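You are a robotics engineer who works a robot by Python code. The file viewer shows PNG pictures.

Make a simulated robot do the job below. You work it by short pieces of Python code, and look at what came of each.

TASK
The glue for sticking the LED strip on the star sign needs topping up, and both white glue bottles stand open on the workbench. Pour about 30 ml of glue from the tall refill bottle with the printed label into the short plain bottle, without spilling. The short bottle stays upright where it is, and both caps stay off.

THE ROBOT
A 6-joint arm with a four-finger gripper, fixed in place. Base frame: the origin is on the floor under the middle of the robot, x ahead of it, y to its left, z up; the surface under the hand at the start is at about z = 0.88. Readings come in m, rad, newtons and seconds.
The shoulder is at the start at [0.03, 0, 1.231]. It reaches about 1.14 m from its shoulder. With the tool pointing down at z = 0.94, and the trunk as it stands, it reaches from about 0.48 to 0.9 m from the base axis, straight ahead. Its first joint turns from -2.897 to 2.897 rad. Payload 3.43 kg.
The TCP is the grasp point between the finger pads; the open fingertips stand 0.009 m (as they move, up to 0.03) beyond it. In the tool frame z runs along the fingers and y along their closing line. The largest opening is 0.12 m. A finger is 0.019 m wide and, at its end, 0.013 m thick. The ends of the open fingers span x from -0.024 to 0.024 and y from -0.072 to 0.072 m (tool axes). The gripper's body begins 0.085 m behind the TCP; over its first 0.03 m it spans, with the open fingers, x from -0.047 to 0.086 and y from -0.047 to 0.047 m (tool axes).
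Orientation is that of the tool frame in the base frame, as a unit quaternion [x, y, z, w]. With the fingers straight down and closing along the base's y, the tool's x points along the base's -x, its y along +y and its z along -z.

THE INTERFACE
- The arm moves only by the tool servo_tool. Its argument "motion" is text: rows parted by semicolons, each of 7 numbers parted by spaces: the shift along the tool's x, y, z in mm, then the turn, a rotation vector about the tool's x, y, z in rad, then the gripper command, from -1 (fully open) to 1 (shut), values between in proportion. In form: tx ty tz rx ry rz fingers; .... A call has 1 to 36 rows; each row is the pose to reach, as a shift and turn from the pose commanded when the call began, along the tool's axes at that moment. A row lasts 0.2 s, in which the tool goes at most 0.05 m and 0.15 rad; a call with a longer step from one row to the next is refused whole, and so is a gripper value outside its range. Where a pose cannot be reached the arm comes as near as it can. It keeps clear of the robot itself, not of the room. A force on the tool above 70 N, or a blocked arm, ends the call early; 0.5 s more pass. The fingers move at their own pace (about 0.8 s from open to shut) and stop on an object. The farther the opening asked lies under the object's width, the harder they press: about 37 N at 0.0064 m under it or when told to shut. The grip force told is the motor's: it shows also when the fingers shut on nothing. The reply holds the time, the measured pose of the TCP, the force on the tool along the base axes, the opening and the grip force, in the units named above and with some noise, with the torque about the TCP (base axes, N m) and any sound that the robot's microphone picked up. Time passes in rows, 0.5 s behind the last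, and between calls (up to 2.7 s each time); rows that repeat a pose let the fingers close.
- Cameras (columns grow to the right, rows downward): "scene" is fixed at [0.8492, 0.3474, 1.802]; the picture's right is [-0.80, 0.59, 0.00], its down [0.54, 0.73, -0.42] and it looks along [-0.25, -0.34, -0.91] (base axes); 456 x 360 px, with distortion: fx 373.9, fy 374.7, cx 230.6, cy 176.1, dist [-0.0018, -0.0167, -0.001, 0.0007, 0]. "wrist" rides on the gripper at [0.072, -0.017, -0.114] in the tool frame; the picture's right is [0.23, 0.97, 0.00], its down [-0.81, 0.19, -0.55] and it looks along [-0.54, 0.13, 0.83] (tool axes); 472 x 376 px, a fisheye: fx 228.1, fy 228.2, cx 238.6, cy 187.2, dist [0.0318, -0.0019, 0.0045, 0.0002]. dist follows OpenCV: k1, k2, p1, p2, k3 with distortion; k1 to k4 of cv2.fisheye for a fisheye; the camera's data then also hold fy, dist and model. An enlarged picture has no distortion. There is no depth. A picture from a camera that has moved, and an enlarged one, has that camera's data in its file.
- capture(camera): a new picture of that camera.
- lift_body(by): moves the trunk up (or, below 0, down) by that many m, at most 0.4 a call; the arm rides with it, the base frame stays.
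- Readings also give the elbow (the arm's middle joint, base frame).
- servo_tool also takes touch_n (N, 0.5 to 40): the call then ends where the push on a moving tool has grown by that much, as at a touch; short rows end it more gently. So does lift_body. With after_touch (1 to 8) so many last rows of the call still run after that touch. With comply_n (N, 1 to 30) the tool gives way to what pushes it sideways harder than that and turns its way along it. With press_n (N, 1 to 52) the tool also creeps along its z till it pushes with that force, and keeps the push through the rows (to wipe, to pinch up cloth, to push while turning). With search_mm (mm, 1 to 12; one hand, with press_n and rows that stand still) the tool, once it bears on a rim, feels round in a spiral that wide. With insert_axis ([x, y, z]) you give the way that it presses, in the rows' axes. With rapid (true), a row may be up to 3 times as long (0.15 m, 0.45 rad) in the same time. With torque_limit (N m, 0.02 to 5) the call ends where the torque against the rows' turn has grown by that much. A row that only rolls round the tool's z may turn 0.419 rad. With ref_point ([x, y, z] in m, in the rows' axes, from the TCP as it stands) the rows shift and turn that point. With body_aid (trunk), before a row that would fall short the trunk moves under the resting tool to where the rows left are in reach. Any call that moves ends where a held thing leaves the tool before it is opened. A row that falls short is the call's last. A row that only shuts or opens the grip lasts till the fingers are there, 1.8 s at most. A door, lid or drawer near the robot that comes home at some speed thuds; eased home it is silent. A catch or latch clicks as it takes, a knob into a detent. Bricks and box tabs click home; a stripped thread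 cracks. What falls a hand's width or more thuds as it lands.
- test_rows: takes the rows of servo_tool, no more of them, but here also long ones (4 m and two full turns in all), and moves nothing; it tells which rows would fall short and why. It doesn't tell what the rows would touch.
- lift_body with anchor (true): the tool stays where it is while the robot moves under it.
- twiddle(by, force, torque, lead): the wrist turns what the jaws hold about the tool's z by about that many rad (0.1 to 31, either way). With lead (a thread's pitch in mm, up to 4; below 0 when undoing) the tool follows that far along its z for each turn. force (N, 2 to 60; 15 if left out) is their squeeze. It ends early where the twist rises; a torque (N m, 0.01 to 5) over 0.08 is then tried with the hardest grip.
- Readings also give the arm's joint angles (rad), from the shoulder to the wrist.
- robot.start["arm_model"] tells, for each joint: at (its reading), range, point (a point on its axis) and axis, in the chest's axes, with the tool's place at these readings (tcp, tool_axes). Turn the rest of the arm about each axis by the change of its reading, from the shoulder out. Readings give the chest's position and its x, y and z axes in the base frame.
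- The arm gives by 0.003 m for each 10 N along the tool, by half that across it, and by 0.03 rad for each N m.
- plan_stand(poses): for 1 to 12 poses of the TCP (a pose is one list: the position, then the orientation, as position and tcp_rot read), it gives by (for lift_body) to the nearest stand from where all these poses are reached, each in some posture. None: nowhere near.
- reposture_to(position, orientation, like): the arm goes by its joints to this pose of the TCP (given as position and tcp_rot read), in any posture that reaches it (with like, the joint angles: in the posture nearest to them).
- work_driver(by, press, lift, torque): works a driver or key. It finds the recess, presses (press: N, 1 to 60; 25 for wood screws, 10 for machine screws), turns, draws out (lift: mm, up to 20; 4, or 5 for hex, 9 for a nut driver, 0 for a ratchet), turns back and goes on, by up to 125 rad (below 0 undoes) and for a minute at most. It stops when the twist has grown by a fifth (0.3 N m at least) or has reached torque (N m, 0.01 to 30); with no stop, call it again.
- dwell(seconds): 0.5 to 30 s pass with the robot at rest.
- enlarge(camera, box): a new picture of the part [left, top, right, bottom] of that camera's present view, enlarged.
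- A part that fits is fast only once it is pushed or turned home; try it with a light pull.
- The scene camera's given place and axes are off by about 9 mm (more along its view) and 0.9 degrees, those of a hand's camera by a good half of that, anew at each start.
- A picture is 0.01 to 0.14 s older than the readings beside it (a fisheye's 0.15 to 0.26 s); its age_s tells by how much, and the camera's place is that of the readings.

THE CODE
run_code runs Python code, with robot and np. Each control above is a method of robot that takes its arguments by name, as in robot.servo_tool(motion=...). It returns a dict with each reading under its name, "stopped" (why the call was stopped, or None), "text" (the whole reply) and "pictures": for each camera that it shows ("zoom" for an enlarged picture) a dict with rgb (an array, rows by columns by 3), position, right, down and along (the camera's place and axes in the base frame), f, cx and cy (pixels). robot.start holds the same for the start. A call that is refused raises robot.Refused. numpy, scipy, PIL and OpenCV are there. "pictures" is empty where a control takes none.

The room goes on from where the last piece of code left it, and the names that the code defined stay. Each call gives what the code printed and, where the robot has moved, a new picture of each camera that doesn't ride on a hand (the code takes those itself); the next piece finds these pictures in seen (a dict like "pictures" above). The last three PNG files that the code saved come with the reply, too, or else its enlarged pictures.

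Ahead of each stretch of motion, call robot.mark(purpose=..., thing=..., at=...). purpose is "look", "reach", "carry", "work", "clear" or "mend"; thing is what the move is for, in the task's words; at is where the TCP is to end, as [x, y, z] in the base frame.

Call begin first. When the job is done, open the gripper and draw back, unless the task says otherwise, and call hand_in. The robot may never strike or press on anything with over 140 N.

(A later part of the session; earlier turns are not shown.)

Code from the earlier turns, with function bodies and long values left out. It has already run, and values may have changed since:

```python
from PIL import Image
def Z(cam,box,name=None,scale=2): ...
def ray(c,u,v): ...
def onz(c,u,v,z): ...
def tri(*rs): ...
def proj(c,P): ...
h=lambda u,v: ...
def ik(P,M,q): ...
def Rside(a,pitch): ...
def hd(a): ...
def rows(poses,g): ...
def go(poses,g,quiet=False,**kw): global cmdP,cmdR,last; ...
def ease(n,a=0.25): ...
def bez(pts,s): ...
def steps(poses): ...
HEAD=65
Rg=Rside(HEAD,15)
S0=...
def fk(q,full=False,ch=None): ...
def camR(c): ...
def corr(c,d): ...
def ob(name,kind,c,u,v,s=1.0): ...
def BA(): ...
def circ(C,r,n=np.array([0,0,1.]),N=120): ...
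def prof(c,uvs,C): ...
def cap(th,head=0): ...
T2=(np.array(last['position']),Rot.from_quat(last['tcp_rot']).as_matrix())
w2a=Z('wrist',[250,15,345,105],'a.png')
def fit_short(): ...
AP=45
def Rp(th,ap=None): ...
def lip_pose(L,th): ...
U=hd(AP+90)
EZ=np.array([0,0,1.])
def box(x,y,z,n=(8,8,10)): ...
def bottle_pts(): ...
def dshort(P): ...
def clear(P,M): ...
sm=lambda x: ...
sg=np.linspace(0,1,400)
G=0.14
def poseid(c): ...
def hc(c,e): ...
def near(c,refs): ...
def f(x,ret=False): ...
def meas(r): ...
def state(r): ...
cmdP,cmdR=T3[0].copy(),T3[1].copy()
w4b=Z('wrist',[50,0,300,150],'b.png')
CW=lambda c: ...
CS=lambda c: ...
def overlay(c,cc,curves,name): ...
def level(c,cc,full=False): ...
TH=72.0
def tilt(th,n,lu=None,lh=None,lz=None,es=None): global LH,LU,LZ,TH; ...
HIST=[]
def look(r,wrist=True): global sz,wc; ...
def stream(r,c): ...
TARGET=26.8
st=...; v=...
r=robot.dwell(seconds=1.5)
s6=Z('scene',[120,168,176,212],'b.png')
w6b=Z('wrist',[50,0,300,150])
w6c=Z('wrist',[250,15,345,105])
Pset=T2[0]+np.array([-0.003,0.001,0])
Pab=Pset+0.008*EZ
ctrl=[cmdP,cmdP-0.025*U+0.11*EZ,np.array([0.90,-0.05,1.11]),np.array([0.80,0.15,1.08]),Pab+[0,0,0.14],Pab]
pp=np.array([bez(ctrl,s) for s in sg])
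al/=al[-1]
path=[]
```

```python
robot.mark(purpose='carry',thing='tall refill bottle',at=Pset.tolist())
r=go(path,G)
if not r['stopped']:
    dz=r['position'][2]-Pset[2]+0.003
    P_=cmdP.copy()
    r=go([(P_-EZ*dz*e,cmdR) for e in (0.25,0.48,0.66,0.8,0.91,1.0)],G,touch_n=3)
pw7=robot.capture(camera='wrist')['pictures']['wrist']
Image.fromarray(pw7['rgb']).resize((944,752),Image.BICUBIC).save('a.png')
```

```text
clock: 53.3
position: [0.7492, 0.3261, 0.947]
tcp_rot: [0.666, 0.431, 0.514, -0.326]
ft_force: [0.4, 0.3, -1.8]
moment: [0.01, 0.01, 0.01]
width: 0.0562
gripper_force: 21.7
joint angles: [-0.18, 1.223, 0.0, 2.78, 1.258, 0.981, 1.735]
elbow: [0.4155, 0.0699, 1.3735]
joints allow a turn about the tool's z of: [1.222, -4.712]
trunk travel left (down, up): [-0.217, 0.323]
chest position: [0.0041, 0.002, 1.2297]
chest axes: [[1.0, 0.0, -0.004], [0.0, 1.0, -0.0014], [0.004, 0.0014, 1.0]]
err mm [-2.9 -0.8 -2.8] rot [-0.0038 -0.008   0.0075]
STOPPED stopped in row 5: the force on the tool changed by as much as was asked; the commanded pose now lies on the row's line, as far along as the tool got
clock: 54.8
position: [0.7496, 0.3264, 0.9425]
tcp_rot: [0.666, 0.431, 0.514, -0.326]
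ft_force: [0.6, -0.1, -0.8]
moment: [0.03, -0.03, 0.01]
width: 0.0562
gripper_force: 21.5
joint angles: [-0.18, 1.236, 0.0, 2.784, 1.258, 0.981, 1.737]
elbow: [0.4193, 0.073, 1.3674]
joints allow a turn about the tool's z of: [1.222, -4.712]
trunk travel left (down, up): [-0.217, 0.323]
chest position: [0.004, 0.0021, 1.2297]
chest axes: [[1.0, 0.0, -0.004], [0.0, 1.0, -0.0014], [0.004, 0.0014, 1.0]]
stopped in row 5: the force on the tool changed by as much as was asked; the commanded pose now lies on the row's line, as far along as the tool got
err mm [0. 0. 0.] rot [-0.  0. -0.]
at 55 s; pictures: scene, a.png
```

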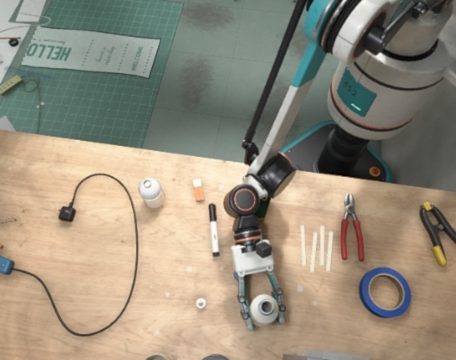

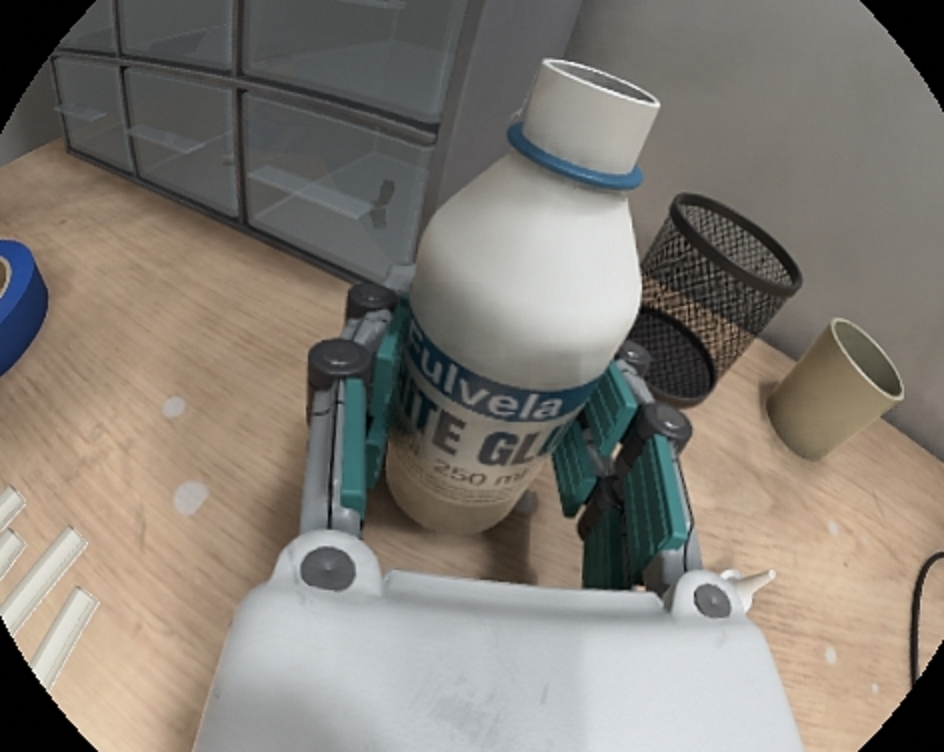

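```python
P_=cmdP.copy();Pend=P_-0.13*Rg[:,2]+0.09*EZ
path=[(P_,cmdR)]*3+[(bez([P_,P_-0.10*Rg[:,2],Pend],e),cmdR) for e in ease(11,0.35)]
robot.mark(purpose='clear',thing='tall refill bottle',at=Pend.tolist())
r=go(path,[-0.2,-0.6]+[-1]*12)
s8=Z('scene',[100,150,200,229],'a.png')
s9=Z('scene',[110,150,376,360],'b.png')
sf=Z('scene',[133,172,170,212]);print('ml added',level(sf,CS(sf))[0]-level(S0[1],CS(S0[1]))[0])
pw8=robot.capture(camera='wrist')['pictures']['wrist']
Image.fromarray(pw8['rgb']).resize((944,752),Image.BICUBIC).save('c.png')
```

```text
clock: 58.6
position: [0.6952, 0.2126, 1.0657]
tcp_rot: [0.668, 0.43, 0.513, -0.325]
ft_force: [0.5, 0.1, 0.7]
moment: [0.03, -0.03, 0.05]
width: 0.1205
gripper_force: 0.1
joint angles: [0.002, 0.897, 0.0, 2.772, 1.283, 1.155, 1.679]
elbow: [0.3528, -0.0007, 1.4902]
joints allow a turn about the tool's z of: [1.222, -4.538]
trunk travel left (down, up): [-0.217, 0.323]
chest position: [0.0034, 0.0009, 1.2288]
chest axes: [[1.0, 0.0, -0.0035], [0.0, 1.0, -0.0008], [0.0035, 0.0008, 1.0]]
err mm [-1.3317  0.0054 -0.4465] rot [-0.0025  0.0032 -0.0034]
ml added 31.546211838292596
at 59 s; pictures: scene, a.png, b.png, c.png
```

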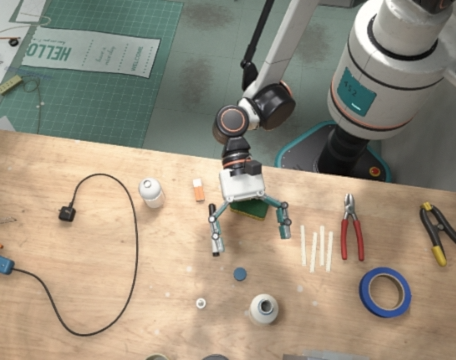

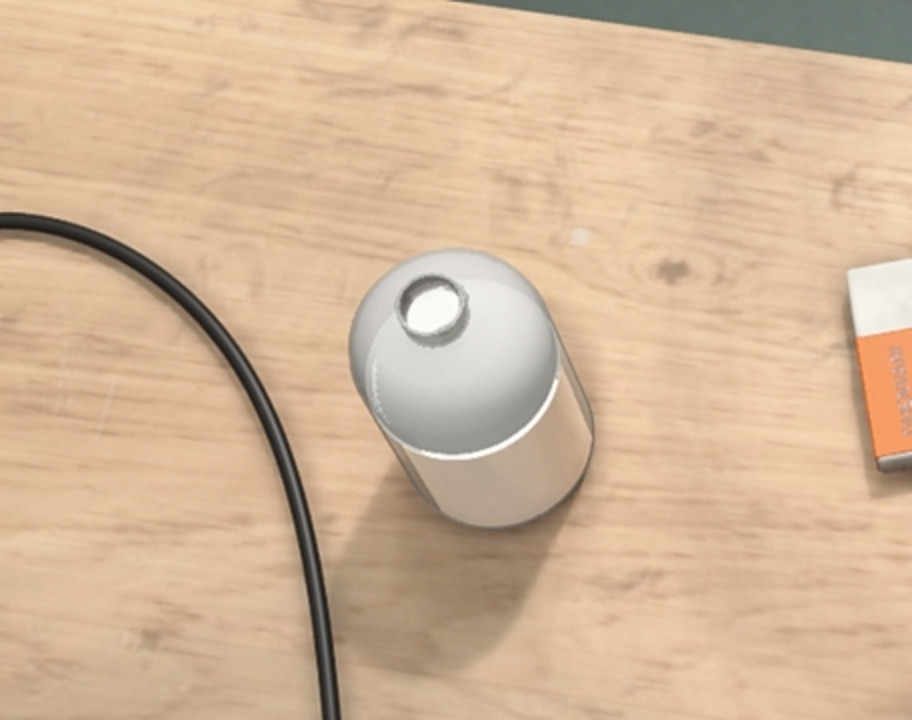

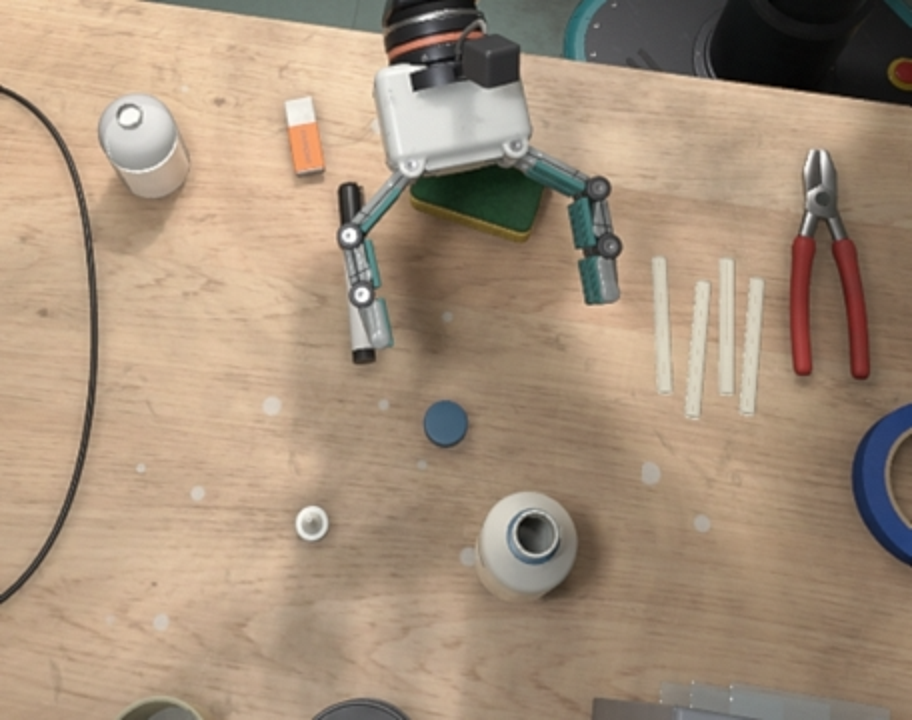

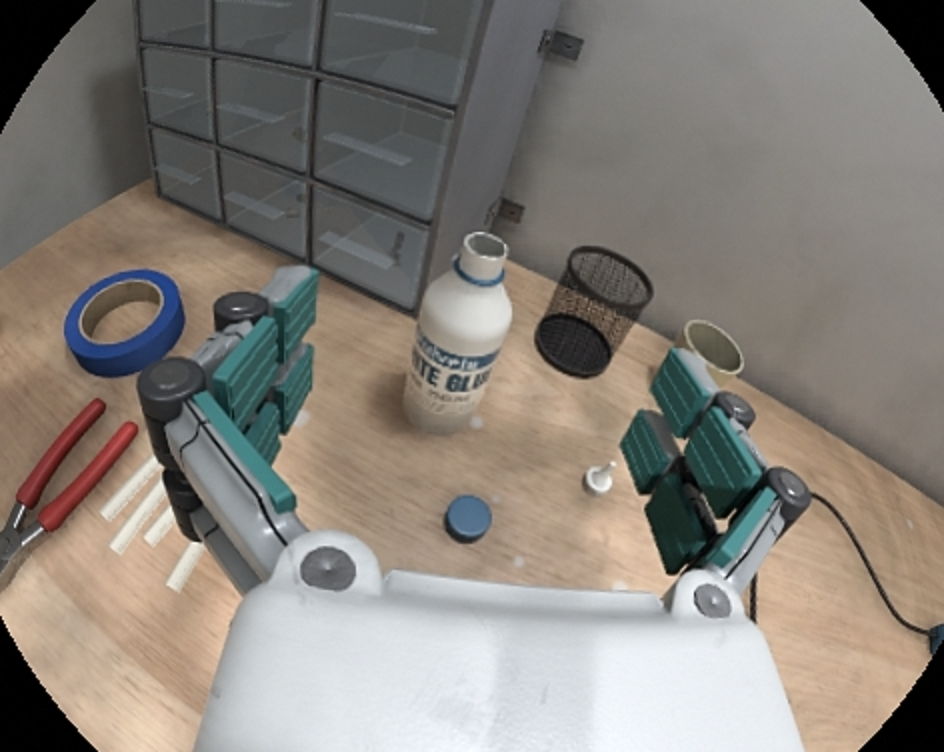

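Request:
hand_in()

```text
Handed in.
```

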